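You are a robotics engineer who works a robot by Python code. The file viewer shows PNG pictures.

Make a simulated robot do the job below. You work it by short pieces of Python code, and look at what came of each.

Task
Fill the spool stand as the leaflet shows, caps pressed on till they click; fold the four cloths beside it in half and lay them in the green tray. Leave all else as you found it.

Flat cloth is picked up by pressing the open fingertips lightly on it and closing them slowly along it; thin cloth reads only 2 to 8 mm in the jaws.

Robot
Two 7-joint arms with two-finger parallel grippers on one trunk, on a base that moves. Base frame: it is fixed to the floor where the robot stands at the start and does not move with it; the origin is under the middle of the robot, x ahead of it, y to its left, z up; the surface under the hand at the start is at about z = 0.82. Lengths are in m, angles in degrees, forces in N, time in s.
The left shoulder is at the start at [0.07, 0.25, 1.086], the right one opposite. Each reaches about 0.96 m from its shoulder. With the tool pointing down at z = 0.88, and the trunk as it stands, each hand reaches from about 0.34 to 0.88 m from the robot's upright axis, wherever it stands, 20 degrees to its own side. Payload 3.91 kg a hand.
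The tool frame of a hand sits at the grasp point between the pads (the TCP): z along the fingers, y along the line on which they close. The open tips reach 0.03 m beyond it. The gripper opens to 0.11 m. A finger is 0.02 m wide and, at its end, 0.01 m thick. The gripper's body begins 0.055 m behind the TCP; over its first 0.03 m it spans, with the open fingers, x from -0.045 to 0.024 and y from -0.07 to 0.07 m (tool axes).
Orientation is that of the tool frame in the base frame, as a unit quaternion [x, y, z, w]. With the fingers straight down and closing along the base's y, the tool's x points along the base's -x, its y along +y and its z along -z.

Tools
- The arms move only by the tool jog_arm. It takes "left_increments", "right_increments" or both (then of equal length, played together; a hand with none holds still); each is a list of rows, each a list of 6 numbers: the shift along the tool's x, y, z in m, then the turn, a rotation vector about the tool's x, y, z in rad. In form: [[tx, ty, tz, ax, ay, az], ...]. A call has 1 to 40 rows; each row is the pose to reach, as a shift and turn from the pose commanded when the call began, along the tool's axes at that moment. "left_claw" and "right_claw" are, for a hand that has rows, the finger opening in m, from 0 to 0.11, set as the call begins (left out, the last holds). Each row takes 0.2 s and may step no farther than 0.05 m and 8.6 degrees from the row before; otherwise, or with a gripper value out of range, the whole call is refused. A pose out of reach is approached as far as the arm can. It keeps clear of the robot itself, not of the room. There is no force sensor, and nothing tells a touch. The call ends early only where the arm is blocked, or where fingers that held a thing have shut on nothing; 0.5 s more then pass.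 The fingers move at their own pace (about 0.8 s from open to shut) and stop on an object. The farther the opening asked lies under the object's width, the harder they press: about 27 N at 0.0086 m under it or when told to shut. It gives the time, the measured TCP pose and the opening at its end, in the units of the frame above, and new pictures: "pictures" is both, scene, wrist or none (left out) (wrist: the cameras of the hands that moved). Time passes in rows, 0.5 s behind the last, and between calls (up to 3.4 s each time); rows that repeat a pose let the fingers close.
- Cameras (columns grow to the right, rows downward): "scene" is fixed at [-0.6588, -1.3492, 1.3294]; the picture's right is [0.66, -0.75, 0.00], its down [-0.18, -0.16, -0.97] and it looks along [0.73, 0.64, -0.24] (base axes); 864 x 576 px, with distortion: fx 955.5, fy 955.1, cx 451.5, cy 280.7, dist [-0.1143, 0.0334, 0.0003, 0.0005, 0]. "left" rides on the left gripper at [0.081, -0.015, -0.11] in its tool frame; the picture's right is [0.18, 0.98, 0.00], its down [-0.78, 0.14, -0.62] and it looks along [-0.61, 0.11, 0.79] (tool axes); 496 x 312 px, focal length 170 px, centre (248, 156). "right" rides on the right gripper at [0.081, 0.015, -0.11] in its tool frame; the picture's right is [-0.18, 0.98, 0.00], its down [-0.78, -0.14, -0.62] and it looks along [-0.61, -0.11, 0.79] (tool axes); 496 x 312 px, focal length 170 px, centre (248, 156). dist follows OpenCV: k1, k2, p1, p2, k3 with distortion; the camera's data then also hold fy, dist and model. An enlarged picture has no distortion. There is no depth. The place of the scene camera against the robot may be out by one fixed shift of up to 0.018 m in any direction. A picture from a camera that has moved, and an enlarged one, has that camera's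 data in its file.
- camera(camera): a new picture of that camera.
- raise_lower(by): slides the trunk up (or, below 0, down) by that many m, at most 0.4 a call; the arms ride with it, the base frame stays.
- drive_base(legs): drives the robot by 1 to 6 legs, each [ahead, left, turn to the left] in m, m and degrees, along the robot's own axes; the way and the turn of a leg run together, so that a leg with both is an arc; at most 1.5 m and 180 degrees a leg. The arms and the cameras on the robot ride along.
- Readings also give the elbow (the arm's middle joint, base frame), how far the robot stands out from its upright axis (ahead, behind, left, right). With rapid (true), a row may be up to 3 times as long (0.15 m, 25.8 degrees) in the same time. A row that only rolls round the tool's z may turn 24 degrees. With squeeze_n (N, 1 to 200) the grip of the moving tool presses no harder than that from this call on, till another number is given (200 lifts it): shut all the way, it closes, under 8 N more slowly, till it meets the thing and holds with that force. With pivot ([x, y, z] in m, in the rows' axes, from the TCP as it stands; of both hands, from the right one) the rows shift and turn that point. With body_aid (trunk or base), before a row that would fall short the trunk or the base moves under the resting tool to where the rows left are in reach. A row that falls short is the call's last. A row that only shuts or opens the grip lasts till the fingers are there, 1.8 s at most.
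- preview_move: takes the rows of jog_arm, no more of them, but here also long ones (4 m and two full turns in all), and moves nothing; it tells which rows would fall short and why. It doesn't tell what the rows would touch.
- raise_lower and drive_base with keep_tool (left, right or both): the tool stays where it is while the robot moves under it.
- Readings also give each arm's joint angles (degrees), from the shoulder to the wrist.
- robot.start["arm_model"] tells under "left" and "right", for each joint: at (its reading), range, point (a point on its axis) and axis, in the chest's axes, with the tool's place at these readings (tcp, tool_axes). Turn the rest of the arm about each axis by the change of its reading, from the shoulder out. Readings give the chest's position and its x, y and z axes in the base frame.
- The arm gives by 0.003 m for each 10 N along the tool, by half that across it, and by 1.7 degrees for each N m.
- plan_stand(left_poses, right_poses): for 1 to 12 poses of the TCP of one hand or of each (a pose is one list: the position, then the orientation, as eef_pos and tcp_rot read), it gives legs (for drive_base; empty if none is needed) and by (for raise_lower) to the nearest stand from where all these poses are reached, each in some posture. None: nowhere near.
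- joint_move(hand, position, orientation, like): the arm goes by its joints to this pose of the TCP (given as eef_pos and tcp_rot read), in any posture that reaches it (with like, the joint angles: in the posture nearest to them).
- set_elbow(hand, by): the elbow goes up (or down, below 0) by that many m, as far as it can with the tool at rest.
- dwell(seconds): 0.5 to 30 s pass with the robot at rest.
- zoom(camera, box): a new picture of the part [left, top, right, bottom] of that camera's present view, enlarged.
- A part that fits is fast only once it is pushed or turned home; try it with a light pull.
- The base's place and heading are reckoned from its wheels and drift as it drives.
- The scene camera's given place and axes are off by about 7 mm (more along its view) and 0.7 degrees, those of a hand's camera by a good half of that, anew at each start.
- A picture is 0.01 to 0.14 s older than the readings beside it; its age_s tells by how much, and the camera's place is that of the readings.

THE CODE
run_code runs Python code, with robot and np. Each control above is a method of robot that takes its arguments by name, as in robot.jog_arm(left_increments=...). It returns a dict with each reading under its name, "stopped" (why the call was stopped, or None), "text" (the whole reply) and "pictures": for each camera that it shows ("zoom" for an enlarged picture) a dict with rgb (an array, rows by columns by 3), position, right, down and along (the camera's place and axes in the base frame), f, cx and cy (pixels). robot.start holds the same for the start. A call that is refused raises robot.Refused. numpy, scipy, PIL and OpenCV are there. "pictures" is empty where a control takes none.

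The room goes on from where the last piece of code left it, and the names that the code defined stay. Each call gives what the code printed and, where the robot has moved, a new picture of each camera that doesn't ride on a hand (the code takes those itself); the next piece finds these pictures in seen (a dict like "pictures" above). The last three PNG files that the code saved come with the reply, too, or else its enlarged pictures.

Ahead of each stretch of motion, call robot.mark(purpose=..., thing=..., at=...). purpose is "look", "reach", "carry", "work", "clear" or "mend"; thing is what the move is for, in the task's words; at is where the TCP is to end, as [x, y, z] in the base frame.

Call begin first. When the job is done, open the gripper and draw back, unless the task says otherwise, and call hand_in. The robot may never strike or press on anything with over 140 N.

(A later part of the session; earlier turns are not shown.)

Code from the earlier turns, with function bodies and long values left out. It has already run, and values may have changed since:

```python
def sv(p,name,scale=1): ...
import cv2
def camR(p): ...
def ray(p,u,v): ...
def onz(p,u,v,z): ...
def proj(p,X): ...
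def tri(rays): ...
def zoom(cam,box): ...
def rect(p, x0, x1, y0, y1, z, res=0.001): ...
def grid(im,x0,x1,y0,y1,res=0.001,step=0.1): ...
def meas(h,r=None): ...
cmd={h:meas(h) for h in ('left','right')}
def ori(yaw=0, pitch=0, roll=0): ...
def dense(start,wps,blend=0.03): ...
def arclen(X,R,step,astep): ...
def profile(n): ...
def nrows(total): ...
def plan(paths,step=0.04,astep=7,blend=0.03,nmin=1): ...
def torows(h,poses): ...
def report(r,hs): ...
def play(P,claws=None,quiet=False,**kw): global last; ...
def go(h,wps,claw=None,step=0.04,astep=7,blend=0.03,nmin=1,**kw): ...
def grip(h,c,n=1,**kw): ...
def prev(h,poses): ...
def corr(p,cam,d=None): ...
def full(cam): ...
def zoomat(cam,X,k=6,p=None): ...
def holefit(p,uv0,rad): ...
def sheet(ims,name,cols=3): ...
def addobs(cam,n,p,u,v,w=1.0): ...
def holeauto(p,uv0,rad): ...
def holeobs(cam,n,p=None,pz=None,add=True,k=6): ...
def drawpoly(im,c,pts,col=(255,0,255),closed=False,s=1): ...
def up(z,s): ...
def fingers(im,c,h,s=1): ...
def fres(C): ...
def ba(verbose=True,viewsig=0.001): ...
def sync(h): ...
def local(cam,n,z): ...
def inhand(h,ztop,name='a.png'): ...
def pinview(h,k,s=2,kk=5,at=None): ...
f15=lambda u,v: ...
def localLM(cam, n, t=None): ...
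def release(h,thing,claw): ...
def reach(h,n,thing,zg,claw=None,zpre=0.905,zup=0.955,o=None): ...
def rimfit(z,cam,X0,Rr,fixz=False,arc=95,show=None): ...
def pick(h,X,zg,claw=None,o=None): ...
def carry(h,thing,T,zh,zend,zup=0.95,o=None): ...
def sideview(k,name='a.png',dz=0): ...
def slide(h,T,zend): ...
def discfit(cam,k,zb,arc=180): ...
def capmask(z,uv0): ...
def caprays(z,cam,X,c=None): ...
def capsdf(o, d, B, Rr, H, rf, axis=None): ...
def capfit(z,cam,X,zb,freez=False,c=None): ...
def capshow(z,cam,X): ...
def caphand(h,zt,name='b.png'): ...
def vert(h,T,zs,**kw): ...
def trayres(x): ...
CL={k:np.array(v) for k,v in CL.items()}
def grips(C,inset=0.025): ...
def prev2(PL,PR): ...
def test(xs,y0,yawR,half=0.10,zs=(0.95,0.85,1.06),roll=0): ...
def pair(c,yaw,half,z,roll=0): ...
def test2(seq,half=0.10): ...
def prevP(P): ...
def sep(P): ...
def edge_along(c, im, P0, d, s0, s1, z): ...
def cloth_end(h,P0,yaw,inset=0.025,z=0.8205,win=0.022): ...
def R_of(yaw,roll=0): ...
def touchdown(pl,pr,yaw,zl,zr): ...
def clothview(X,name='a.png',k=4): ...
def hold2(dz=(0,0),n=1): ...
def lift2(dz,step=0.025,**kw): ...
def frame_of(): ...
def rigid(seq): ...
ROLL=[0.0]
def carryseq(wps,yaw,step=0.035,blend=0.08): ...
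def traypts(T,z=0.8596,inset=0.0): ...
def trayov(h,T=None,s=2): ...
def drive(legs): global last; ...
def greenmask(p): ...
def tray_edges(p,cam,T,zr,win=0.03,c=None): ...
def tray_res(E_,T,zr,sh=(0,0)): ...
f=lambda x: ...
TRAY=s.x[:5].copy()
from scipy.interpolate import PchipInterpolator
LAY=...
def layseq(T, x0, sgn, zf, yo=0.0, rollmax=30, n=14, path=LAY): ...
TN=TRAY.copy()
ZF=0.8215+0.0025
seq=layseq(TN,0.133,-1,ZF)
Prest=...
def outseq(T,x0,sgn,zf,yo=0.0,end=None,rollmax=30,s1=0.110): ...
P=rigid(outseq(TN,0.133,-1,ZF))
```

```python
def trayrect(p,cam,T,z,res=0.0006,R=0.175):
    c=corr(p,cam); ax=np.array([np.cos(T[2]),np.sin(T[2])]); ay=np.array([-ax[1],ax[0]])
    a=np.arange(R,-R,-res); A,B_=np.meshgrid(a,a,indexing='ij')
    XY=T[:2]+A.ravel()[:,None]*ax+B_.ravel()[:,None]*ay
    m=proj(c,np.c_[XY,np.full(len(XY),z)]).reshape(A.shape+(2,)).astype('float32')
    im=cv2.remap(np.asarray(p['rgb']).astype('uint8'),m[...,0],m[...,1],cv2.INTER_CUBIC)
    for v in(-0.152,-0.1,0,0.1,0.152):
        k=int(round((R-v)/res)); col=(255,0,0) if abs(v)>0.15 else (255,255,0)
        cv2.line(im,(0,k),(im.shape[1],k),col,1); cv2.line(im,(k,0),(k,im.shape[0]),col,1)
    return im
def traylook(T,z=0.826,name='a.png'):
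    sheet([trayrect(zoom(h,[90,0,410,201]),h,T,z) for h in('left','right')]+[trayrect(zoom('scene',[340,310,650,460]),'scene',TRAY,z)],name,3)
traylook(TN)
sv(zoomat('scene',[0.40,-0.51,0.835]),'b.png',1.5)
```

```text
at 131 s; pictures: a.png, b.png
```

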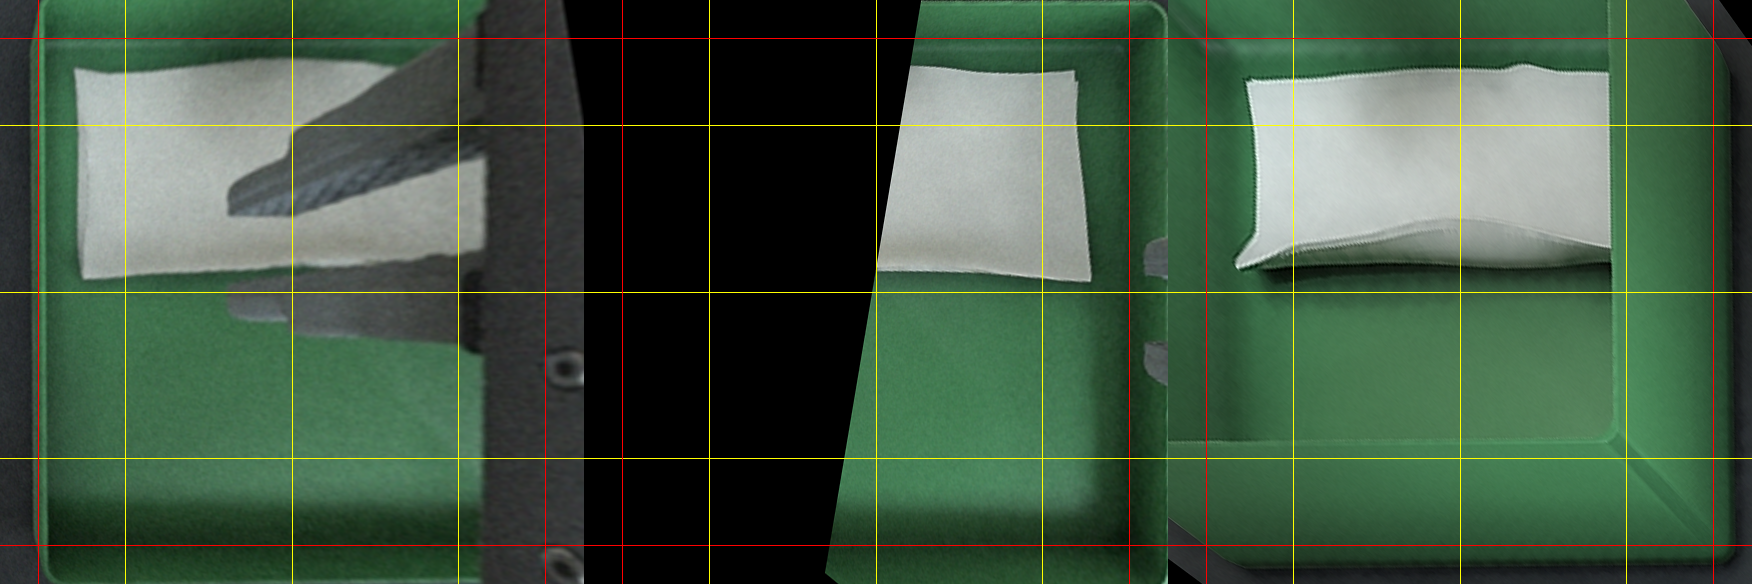

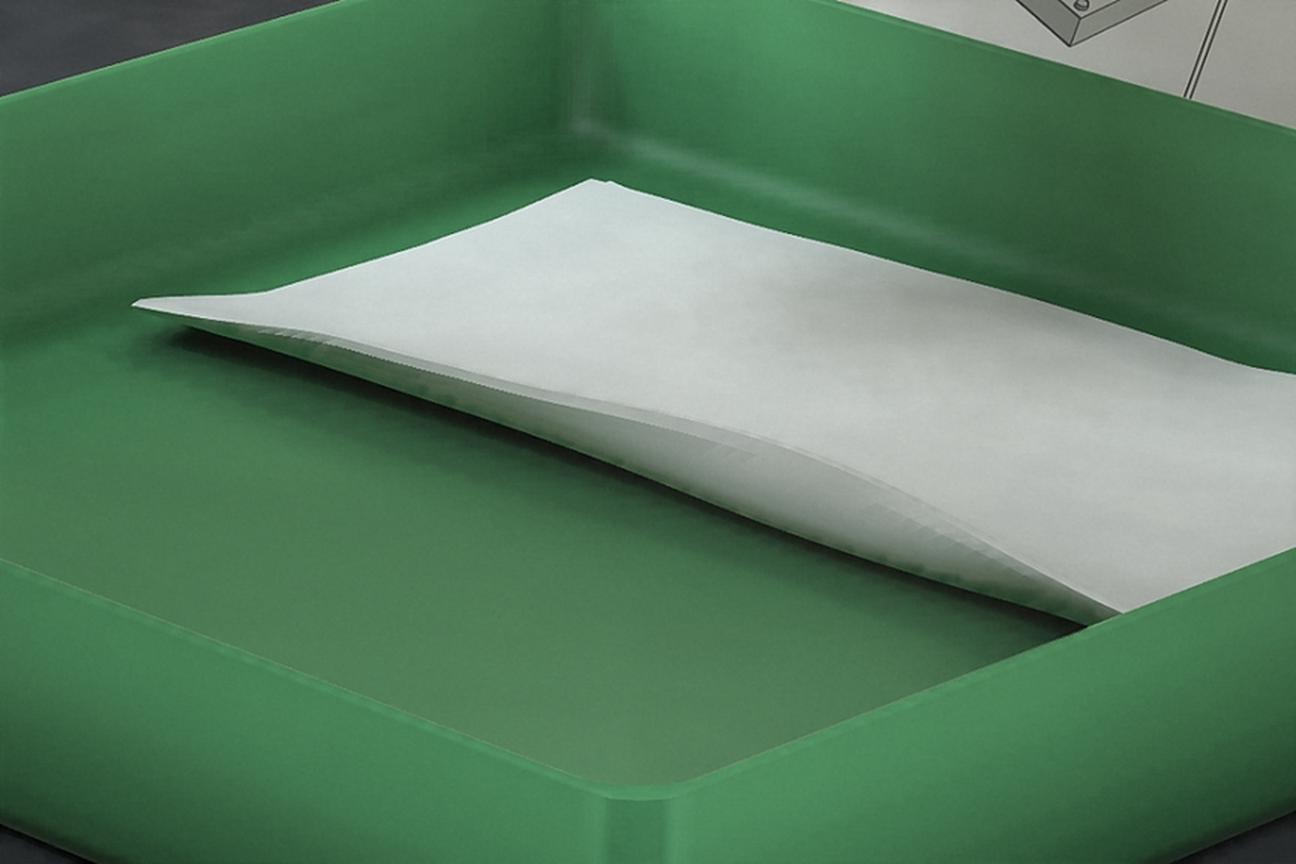

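```python
def pregrasp(name,z=0.93):
    l,r_,a=grips(CL[name]); c=(l+r_)/2; half=np.linalg.norm(l-r_)/2
    A,Bp=pair(c,a,half,z)
    mid=lambda h,E:(np.array([*(E[0][:2]*0.8+cmd[h][0][:2]*0.2),max(z+0.04,cmd[h][0][2]-0.03)]),E[1],0.05)
    P=plan({'left':[mid('left',A),A],'right':[mid('right',Bp),Bp]},step=0.04)
    print(sep(P))
    if not prevP(P): return None
    play(P,{'left':0.045,'right':0.045})
    pl,i1=cloth_end('left',l,a); pr,i2=cloth_end('right',r_,a); sheet([i1,i2],'a.png',1)
    yaw=np.degrees(np.arctan2(*(pl-pr)[::-1]))-90; print(np.linalg.norm(pl-pr),yaw)
    return pl,pr,yaw
l,r_,a=grips(CL['orange'])
robot.mark(purpose='reach',thing='orange cloth',at=[*l,0.852])
drive([[0.125,0.44,0]])
G=pregrasp('orange')
```

```text
base [0.0196, 0.1298, 0.4]
left at [0.5269 0.0397 0.9997] err mm [-0.6  0.7  0.6] rot err [-0.22 -0.4  -0.1 ] gap 0.0185 elbow [0.4929, 0.4109, 1.2299] q [86.3, 7.1, -95.5, 95.6, 85.2, -84.1, -6.9]
right at [ 0.5062 -0.1652  0.9969] err mm [-1.8 -0.4 -1.4] rot err [ 0.27 -0.26  0.06] gap 0.0185 elbow [0.2959, -0.4669, 1.2369] q [84.7, 63.1, -94.9, 121.4, -97.2, 82.9, -25.3]
t 133.8 stopped None chest [0.0306, 0.1258, 1.257]
[0.205 0.204 0.204 0.204 0.203 0.203 0.203 0.202 0.202 0.202]
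every row is in reach
left at [0.745  0.299  0.9309] err mm [1.6 0.2 0.9] rot err [-0.29 -0.55 -0.06] gap 0.0444 elbow [0.4609, 0.5331, 1.203] q [82.3, 25.2, -97.0, 68.1, 86.9, -77.1, -55.9]
right at [0.7095 0.1006 0.9303] err mm [-1.1  1.4  0.3] rot err [ 0.07 -0.09 -0.06] gap 0.0455 elbow [0.4849, -0.1932, 1.1861] q [80.0, 13.5, -93.9, 68.7, -97.2, 80.5, -24.2]
t 136.9 stopped None chest [0.0323, 0.1298, 1.2552]
left far 0.1310 near 0.1200 side 0.0228 [0.7434 0.2988] -> [0.7485 0.2958]
right far 0.1275 near 0.1209 side 0.0340 [0.7106 0.0992] -> [0.7124 0.0897]
0.20919769803444158 -9.949474512772326
at 137 s; pictures: scene, a.png
```

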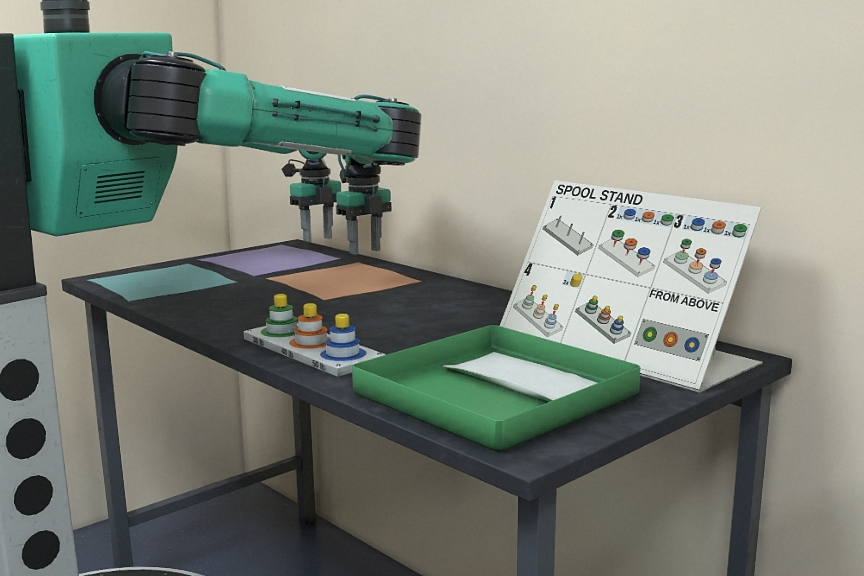

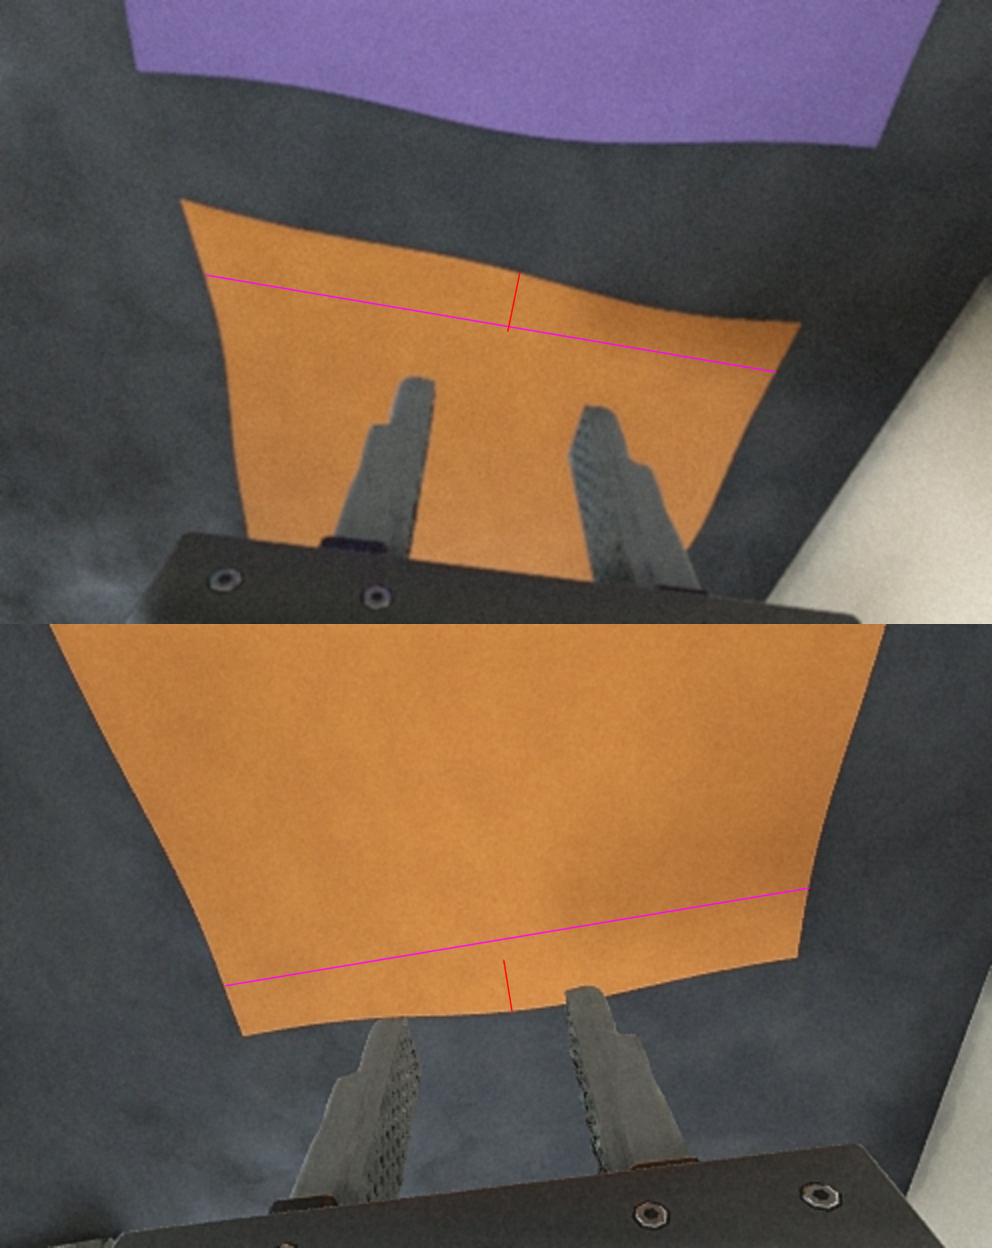

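```python
sync('left'); sync('right')
pl,pr,yw=G
r=touchdown(pl,pr,yw,0.8515,0.8497)
```

```text
left at [0.7482 0.2961 0.8548] err mm [-0.3  0.3  3.3] rot err [ 0.13 -0.34  0.13] gap 0.0444 elbow [0.4623, 0.509, 1.1591] q [75.7, 21.4, -97.2, 60.3, 83.8, -72.4, -59.4]
right at [0.7122 0.0896 0.8517] err mm [-0.2 -0.1  2. ] rot err [-0.09 -0.07  0.13] gap 0.044 elbow [0.477, -0.1819, 1.1459] q [74.1, 11.9, -96.1, 62.3, -100.0, 74.5, -27.3]
t 138.9 stopped None chest [0.0305, 0.1295, 1.2554]
at 139 s; pictures: scene
```

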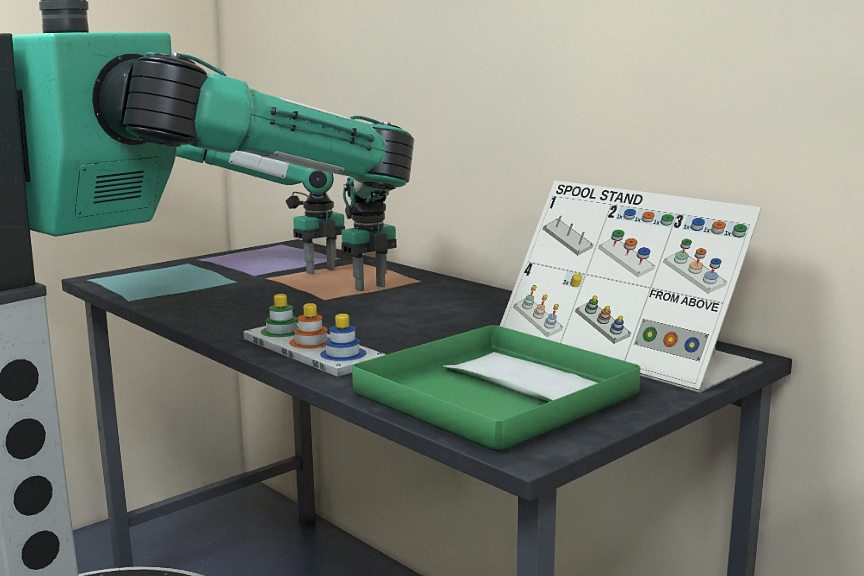

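```python
def pinch(name):
    dz=[float(np.clip(meas(h)[0][2]-cmd[h][0][2]-0.0021,-0.0015,0.003)) for h in('left','right')]
    robot.mark(purpose='work',thing=name+' cloth',at=list(meas('left')[0]))
    play(hold2(dz,n=5),{'left':0.0,'right':0.0},squeeze_n=7.5)
    play(hold2(n=1),{'left':0.0,'right':0.0},squeeze_n=20)
    c=(meas('left')[0]+meas('right')[0])/2
    clothview(c,k=5)
    sheet([up(zoom(h,[168,80,328,181]),1.5) for h in('left','right')],'b.png',2)
pinch('orange')
```

```text
left at [0.7495 0.2956 0.8549] err mm [ 1.  -0.2  2.2] rot err [-0.09 -0.07 -0.19] gap 0.0271 elbow [0.463, 0.5069, 1.1629] q [76.0, 21.1, -98.0, 59.8, 84.8, -71.9, -60.0]
right at [0.7126 0.0897 0.8516] err mm [ 0.2 -0.   2. ] rot err [-0.01 -0.16  0.29] gap 0.0279 elbow [0.4768, -0.1819, 1.1469] q [74.1, 11.9, -96.2, 62.3, -100.1, 74.4, -27.4]
t 140.4 stopped None chest [0.0313, 0.1294, 1.2568]
left at [0.7486 0.2958 0.8549] err mm [ 0.1 -0.   2.2] rot err [-0.26 -0.22 -0.19] gap 0.0 elbow [0.4619, 0.5092, 1.162] q [75.9, 21.4, -97.9, 60.2, 84.6, -71.8, -59.8]
right at [0.7122 0.0899 0.8516] err mm [-0.2  0.2  2. ] rot err [ 0.06 -0.25  0.13] gap 0.0024 elbow [0.477, -0.1831, 1.147] q [74.0, 12.0, -96.1, 62.6, -100.3, 74.2, -27.1]
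t 141.6 stopped None chest [0.0311, 0.1295, 1.2568]
at 142 s; pictures: scene, a.png, b.png
```

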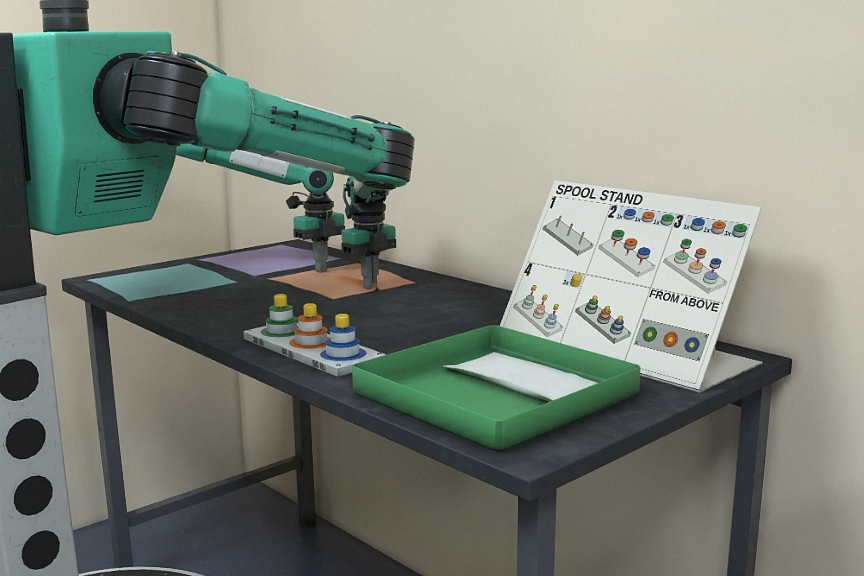

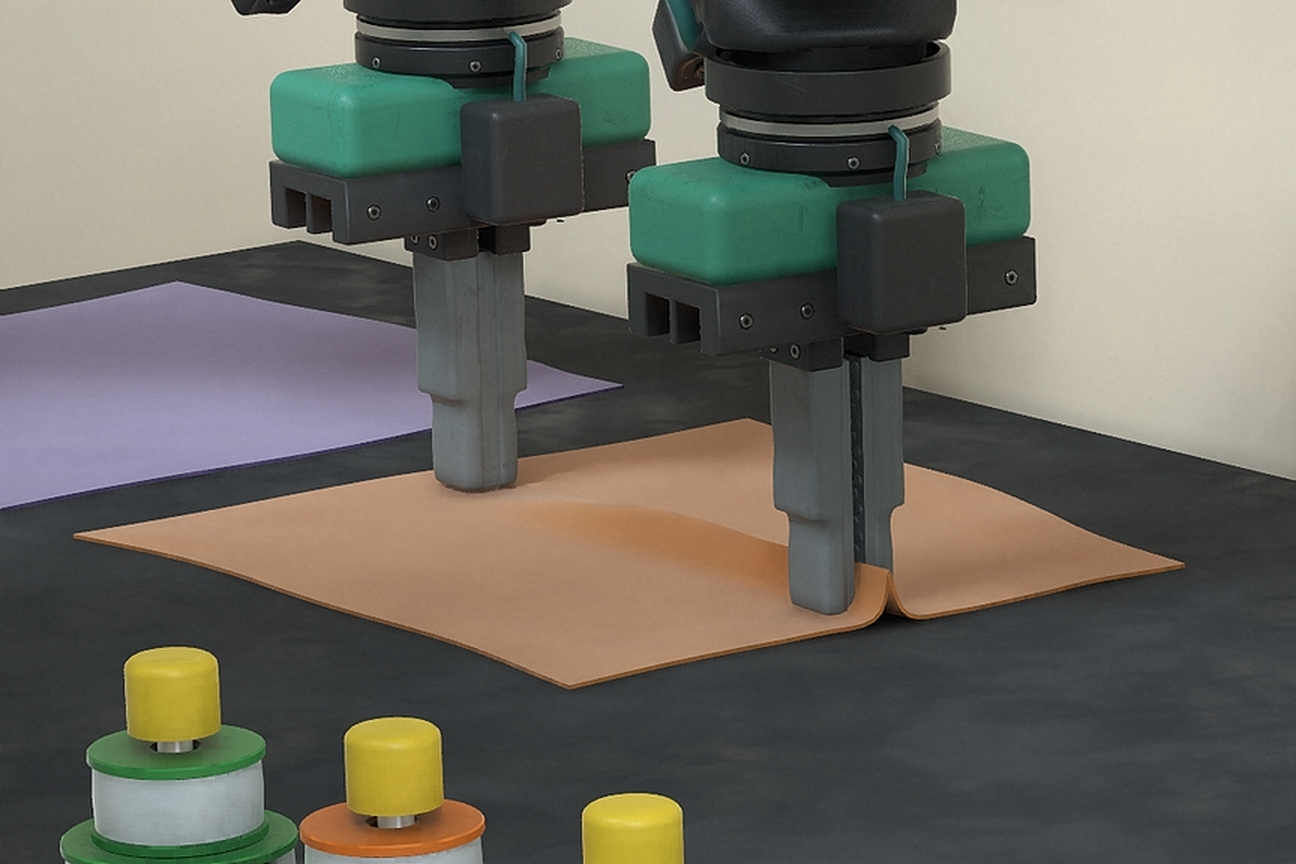

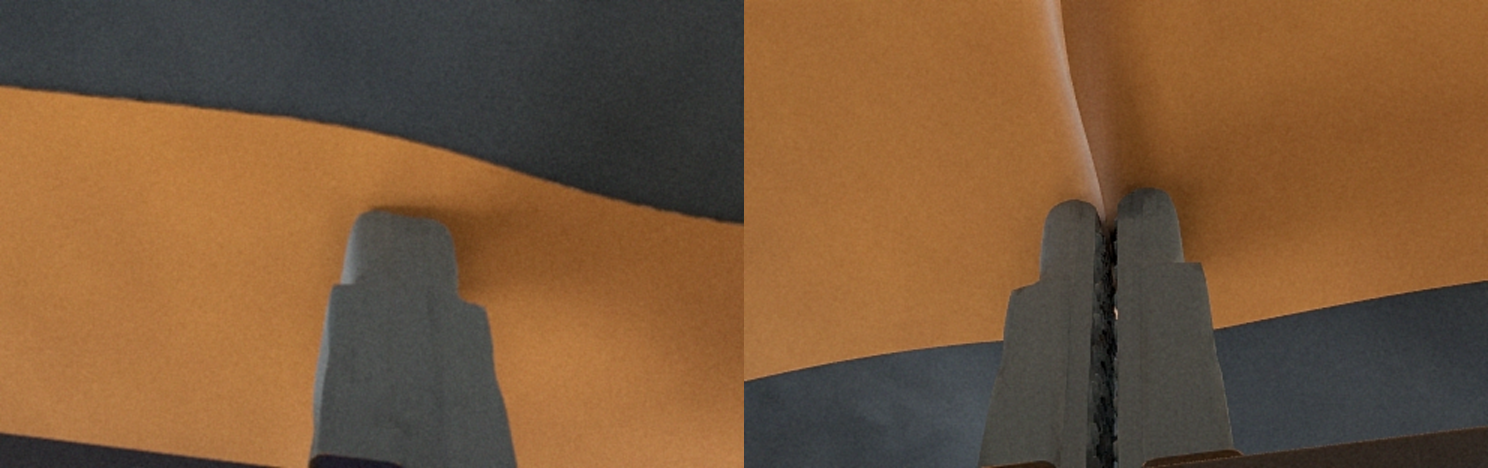

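```python
def clothrect(h,c0,yaw,z=0.8215,R=0.16,res=0.0005,box=(40,0,456,262)):
    T=np.array([c0[0],c0[1],np.radians(yaw)]); p=zoom(h,box); c=corr(p,h)
    ax=np.array([np.cos(T[2]),np.sin(T[2])]); ay=np.array([-ax[1],ax[0]])
    a=np.arange(R,-R,-res); A,B_=np.meshgrid(a,a,indexing='ij')
    XY=T[:2]+A.ravel()[:,None]*ax+B_.ravel()[:,None]*ay
    m=proj(c,np.c_[XY,np.full(len(XY),z)]).reshape(A.shape+(2,)).astype('float32')
    im=cv2.remap(np.asarray(p['rgb']).astype('uint8'),m[...,0],m[...,1],cv2.INTER_CUBIC)
    for v in(-0.125,-0.1,0,0.1,0.125):
        k=int(round((R-v)/res)); col=(255,0,0) if abs(v)>0.12 else (255,255,0)
        cv2.line(im,(0,k),(im.shape[1],k),col,1); cv2.line(im,(k,0),(k,im.shape[0]),col,1)
    return im
c0=(pl+pr)/2
zc=zoomat('scene',[*c0,0.83],k=5)
T_=np.array([c0[0],c0[1],np.radians(yw)])
sheet([clothrect('left',c0,yw),clothrect('right',c0,yw),trayrect(zc,'scene',T_,0.8205,0.0005,0.16)],'a.png',3)
sv(zoomat('scene',meas('left')[0]-[0,0,0.02],k=6),'b.png',2)
```

```text
at 142 s; pictures: a.png, b.png
```

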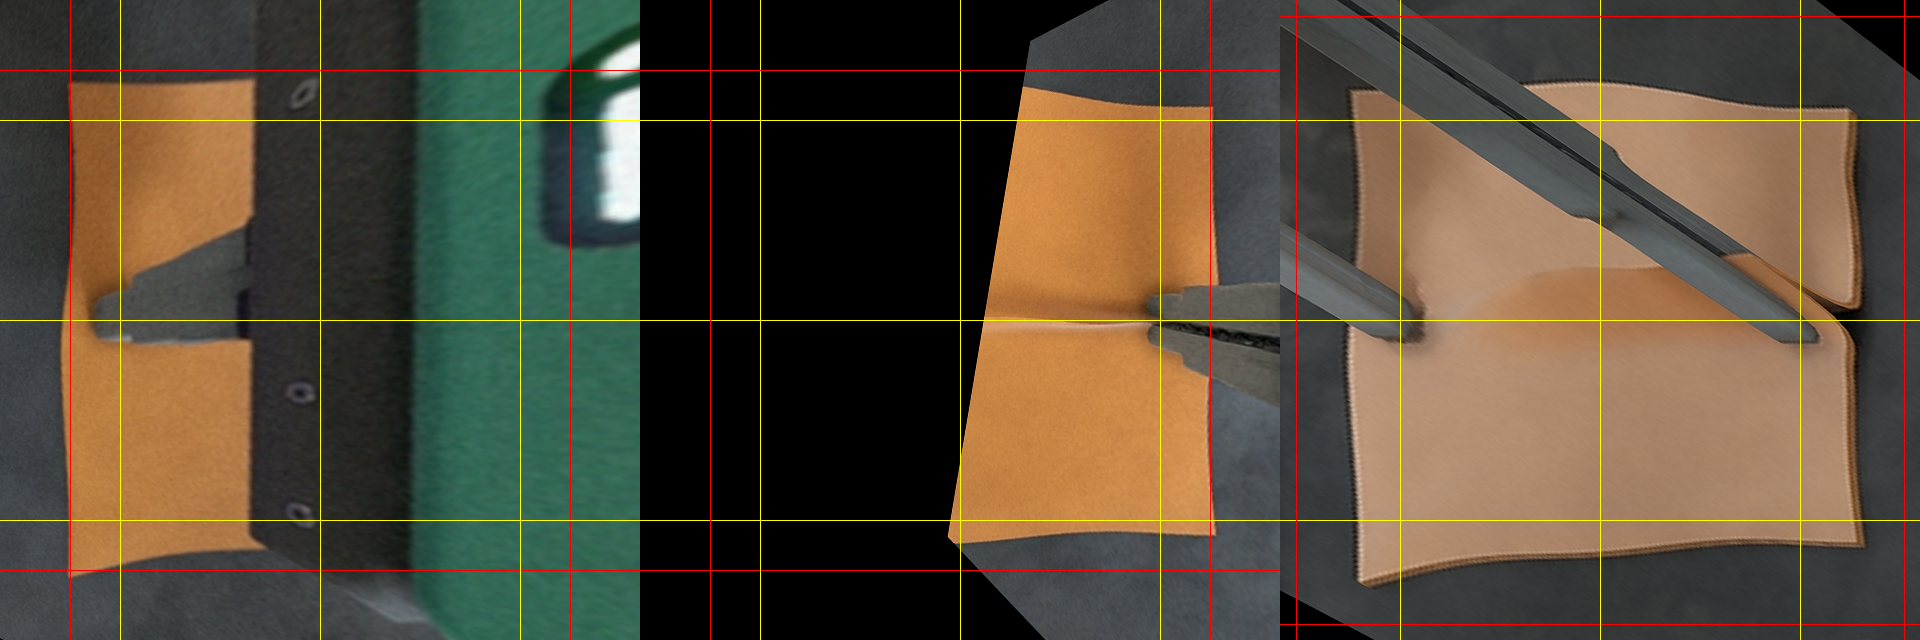

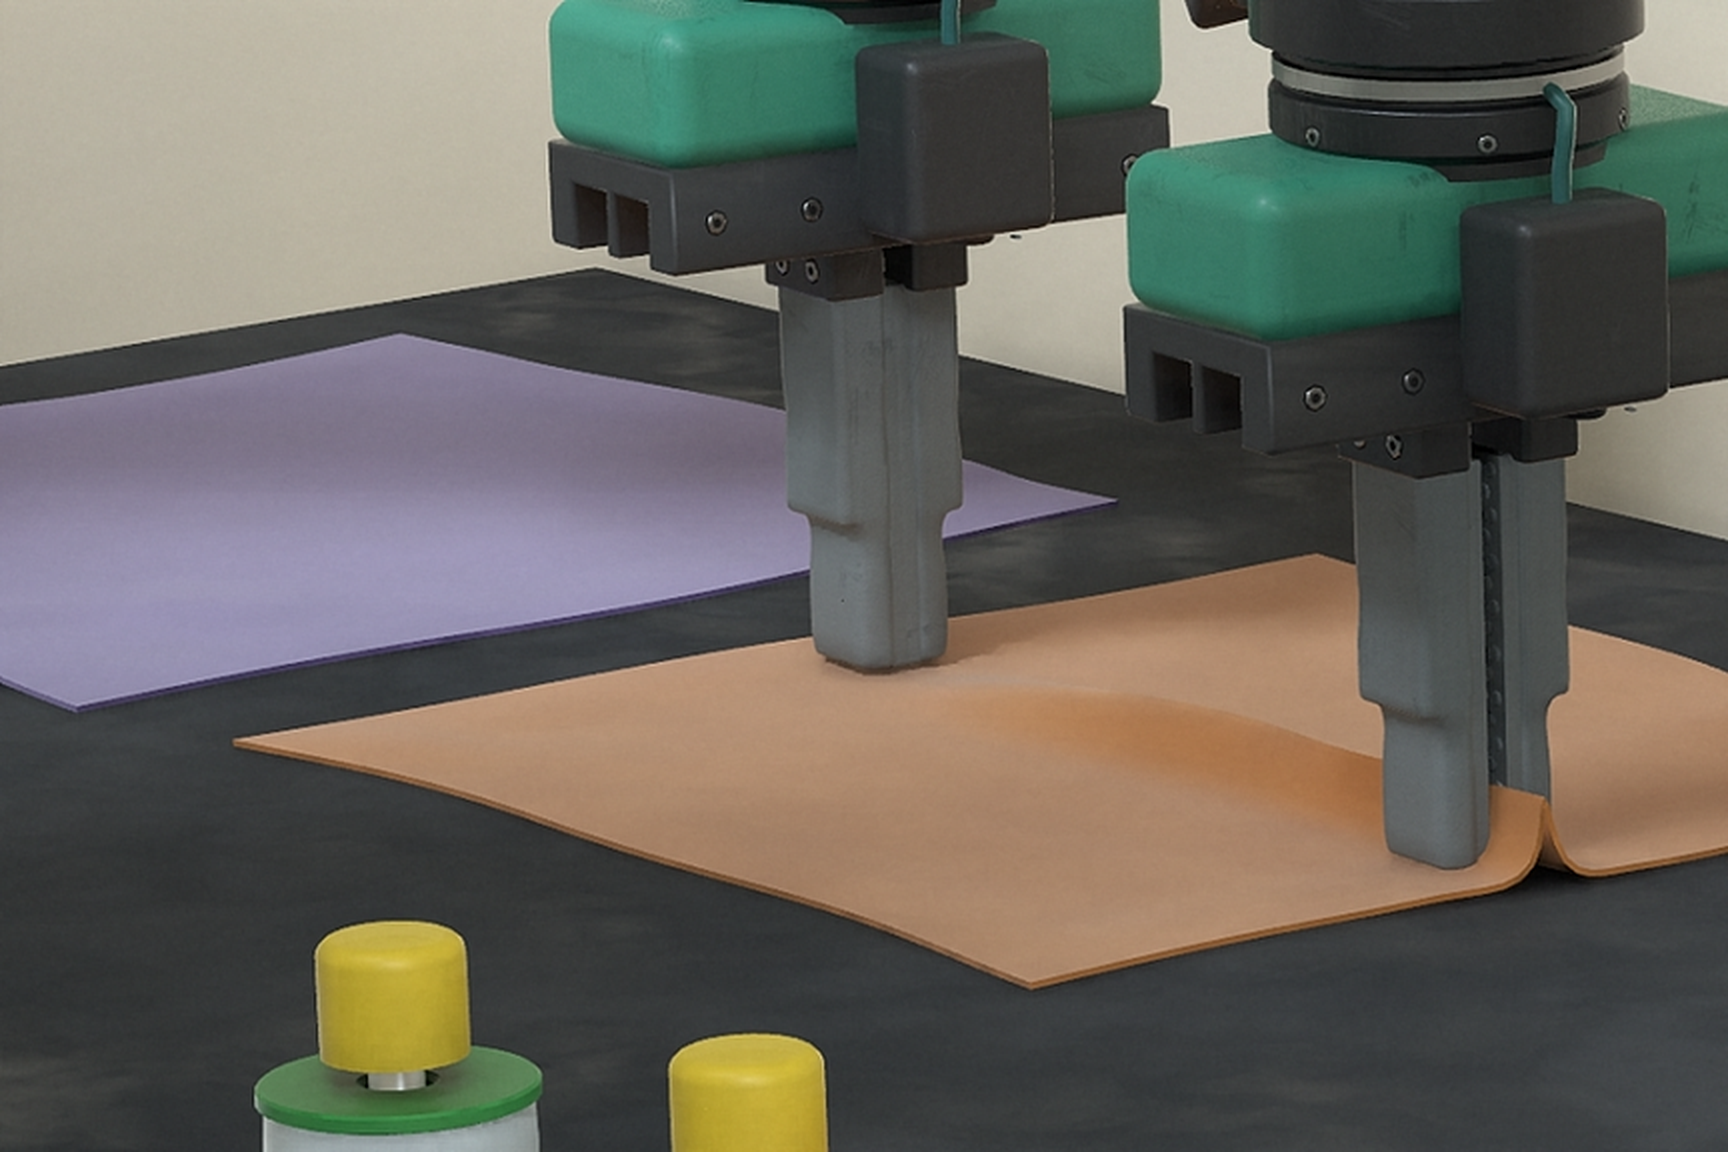

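```python
robot.mark(purpose='mend',thing='orange cloth',at=[*pl,0.852])
p,R=cmd['left']
r=play({'left':[(p+[0,0,0.006],R),(p+[0,0,0.016],R)]},quiet=True)
r=play({'left':[(p+[0,0,0.022],R),(p+[0,0,0.024],R)]},{'left':0.05})
sheet([clothrect('left',c0,yw),clothrect('right',c0,yw)],'a.png',2)
sv(zoomat('scene',meas('left')[0]-[0,0,0.03],k=6),'b.png',1.5)
```

```text
left at [0.7478 0.2959 0.8768] err mm [-0.7  0.1  0.1] rot err [-0.4   0.12 -0.03] gap 0.0499 elbow [0.462, 0.515, 1.1731] q [77.4, 22.4, -97.0, 62.3, 85.1, -73.8, -59.0]
t 143.1 stopped None chest [0.0315, 0.1296, 1.2568]
at 143 s; pictures: scene, a.png, b.png
```

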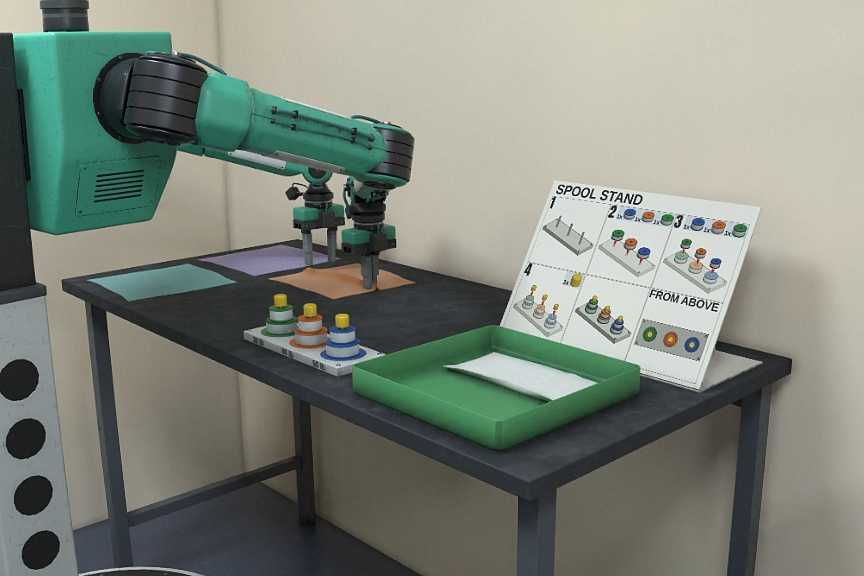

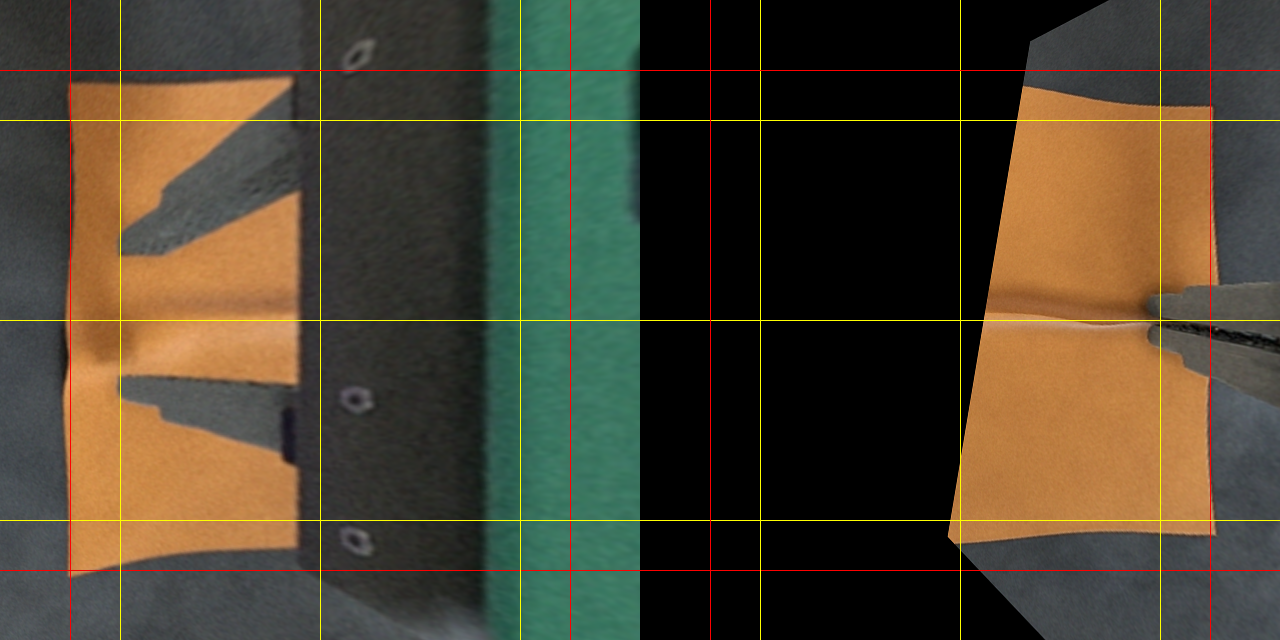

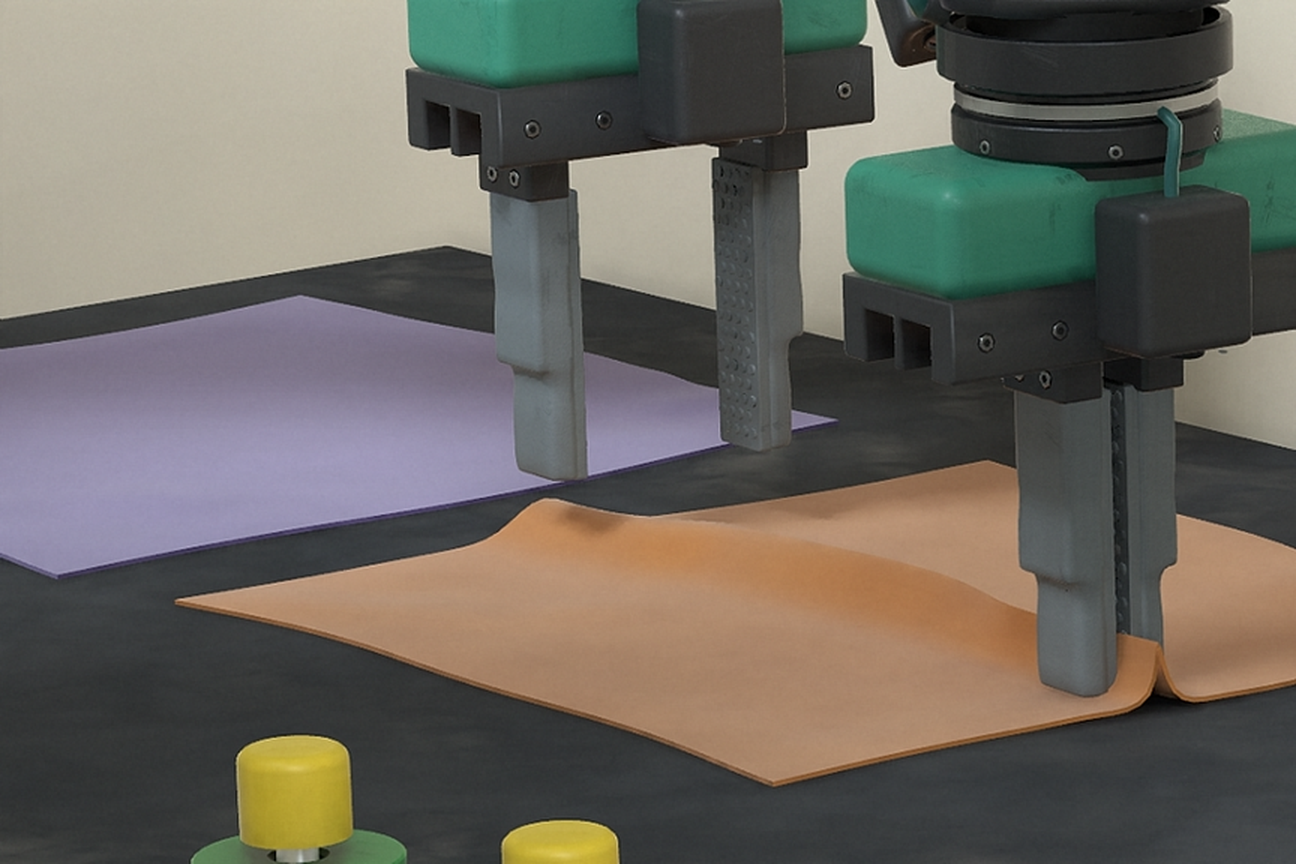

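```python
f_=np.array([np.cos(np.radians(yw)),np.sin(np.radians(yw))]); X=pl-0.0035*f_
R=cmd['left'][1]
r=play({'left':[(np.array([*X,z]),R) for z in(0.870,0.862,0.856,0.8522)]})
r=play({'left':[cmd['left']]*6},{'left':0.0},squeeze_n=7.5)
sv(zoomat('scene',meas('left')[0]-[0,0,0.02],k=6),'b.png',1.5)
```

```text
left at [0.7448 0.2977 0.855 ] err mm [-0.3  1.3  2.8] rot err [-0.25 -0.06 -0.03] gap 0.0495 elbow [0.46, 0.5131, 1.1599] q [75.5, 22.0, -97.1, 61.1, 84.0, -72.2, -59.4]
t 144.1 stopped None chest [0.0309, 0.1296, 1.2569]
left at [0.7452 0.2966 0.8548] err mm [0.1 0.2 2.6] rot err [-0.34 -0.13  0.05] gap 0.0026 elbow [0.4609, 0.5111, 1.1622] q [75.7, 21.8, -97.7, 60.9, 84.4, -71.8, -59.3]
t 149.4 stopped None chest [0.031, 0.1295, 1.258]
at 149 s; pictures: scene, b.png
```

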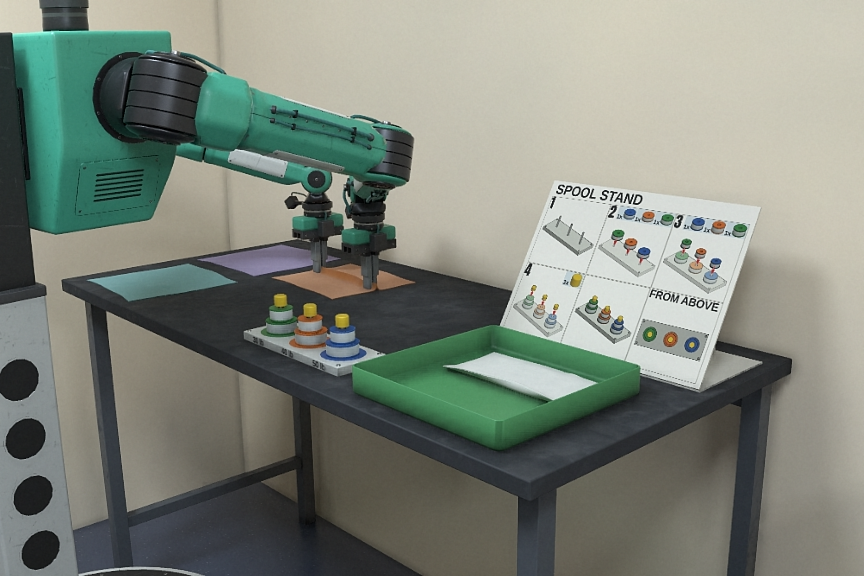

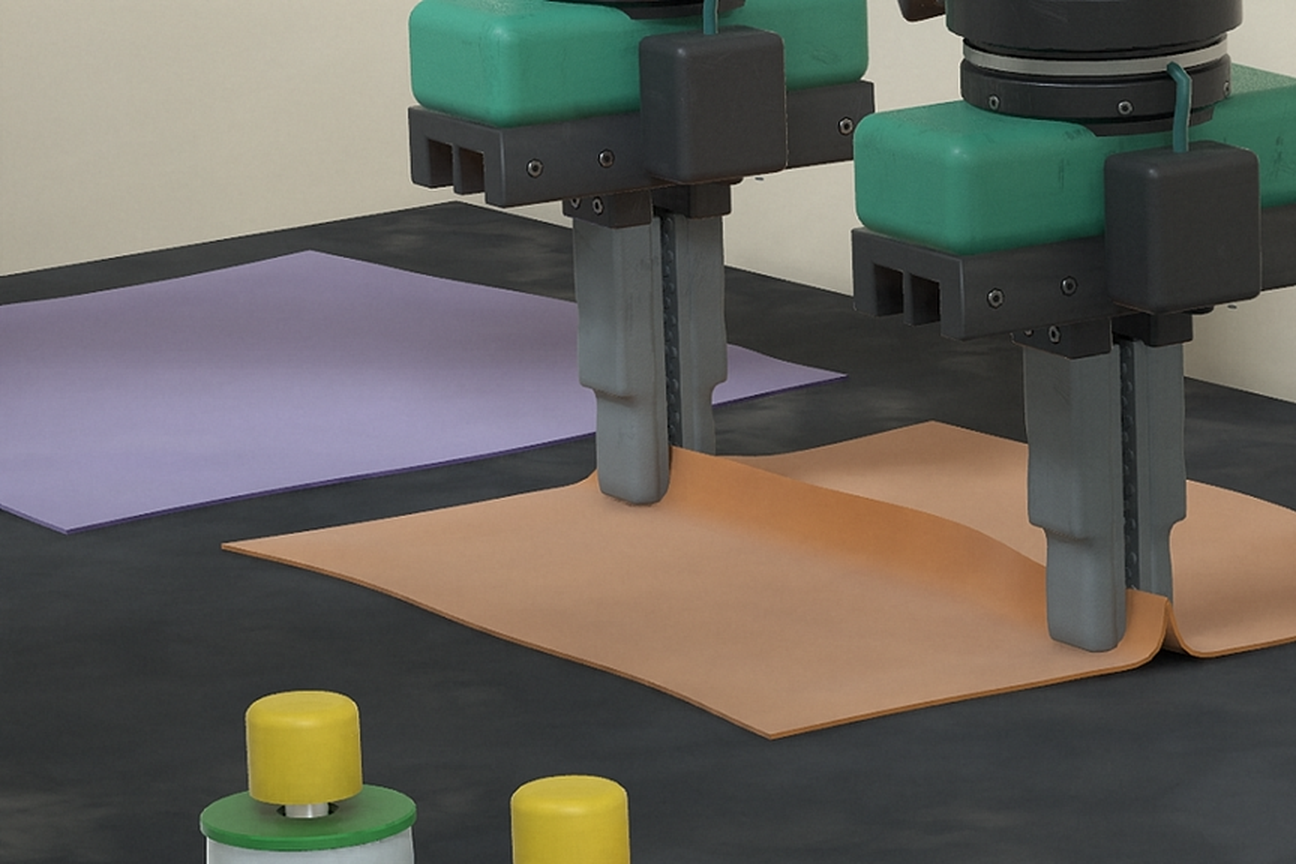

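```python
robot.mark(purpose='work',thing='orange cloth',at=[*X,1.02])
r=lift2(0.165,squeeze_n=20)
c=(meas('left')[0]+meas('right')[0])/2
clothview(c-[0,0,0.08],k=5)
sheet([up(zoom(h,[168,40,328,181]),1.5) for h in('left','right')],'b.png',2)
```

```text
left at [0.7447 0.2972 1.0172] err mm [-0.4  0.8  0. ] rot err [-0.31  0.19  0.13] gap 0.0026 elbow [0.4611, 0.5411, 1.2439] q [88.7, 26.4, -94.5, 70.9, 90.6, -84.5, -55.5]
right at [0.7122 0.0895 1.0148] err mm [-0.2 -0.2  0.2] rot err [ 0.22 -0.26  0.13] gap 0.0026 elbow [0.487, -0.2099, 1.228] q [86.1, 16.1, -90.7, 72.6, -93.4, 86.6, -23.3]
t 152.3 stopped None chest [0.0322, 0.1297, 1.2542]
at 152 s; pictures: scene, a.png, b.png
```

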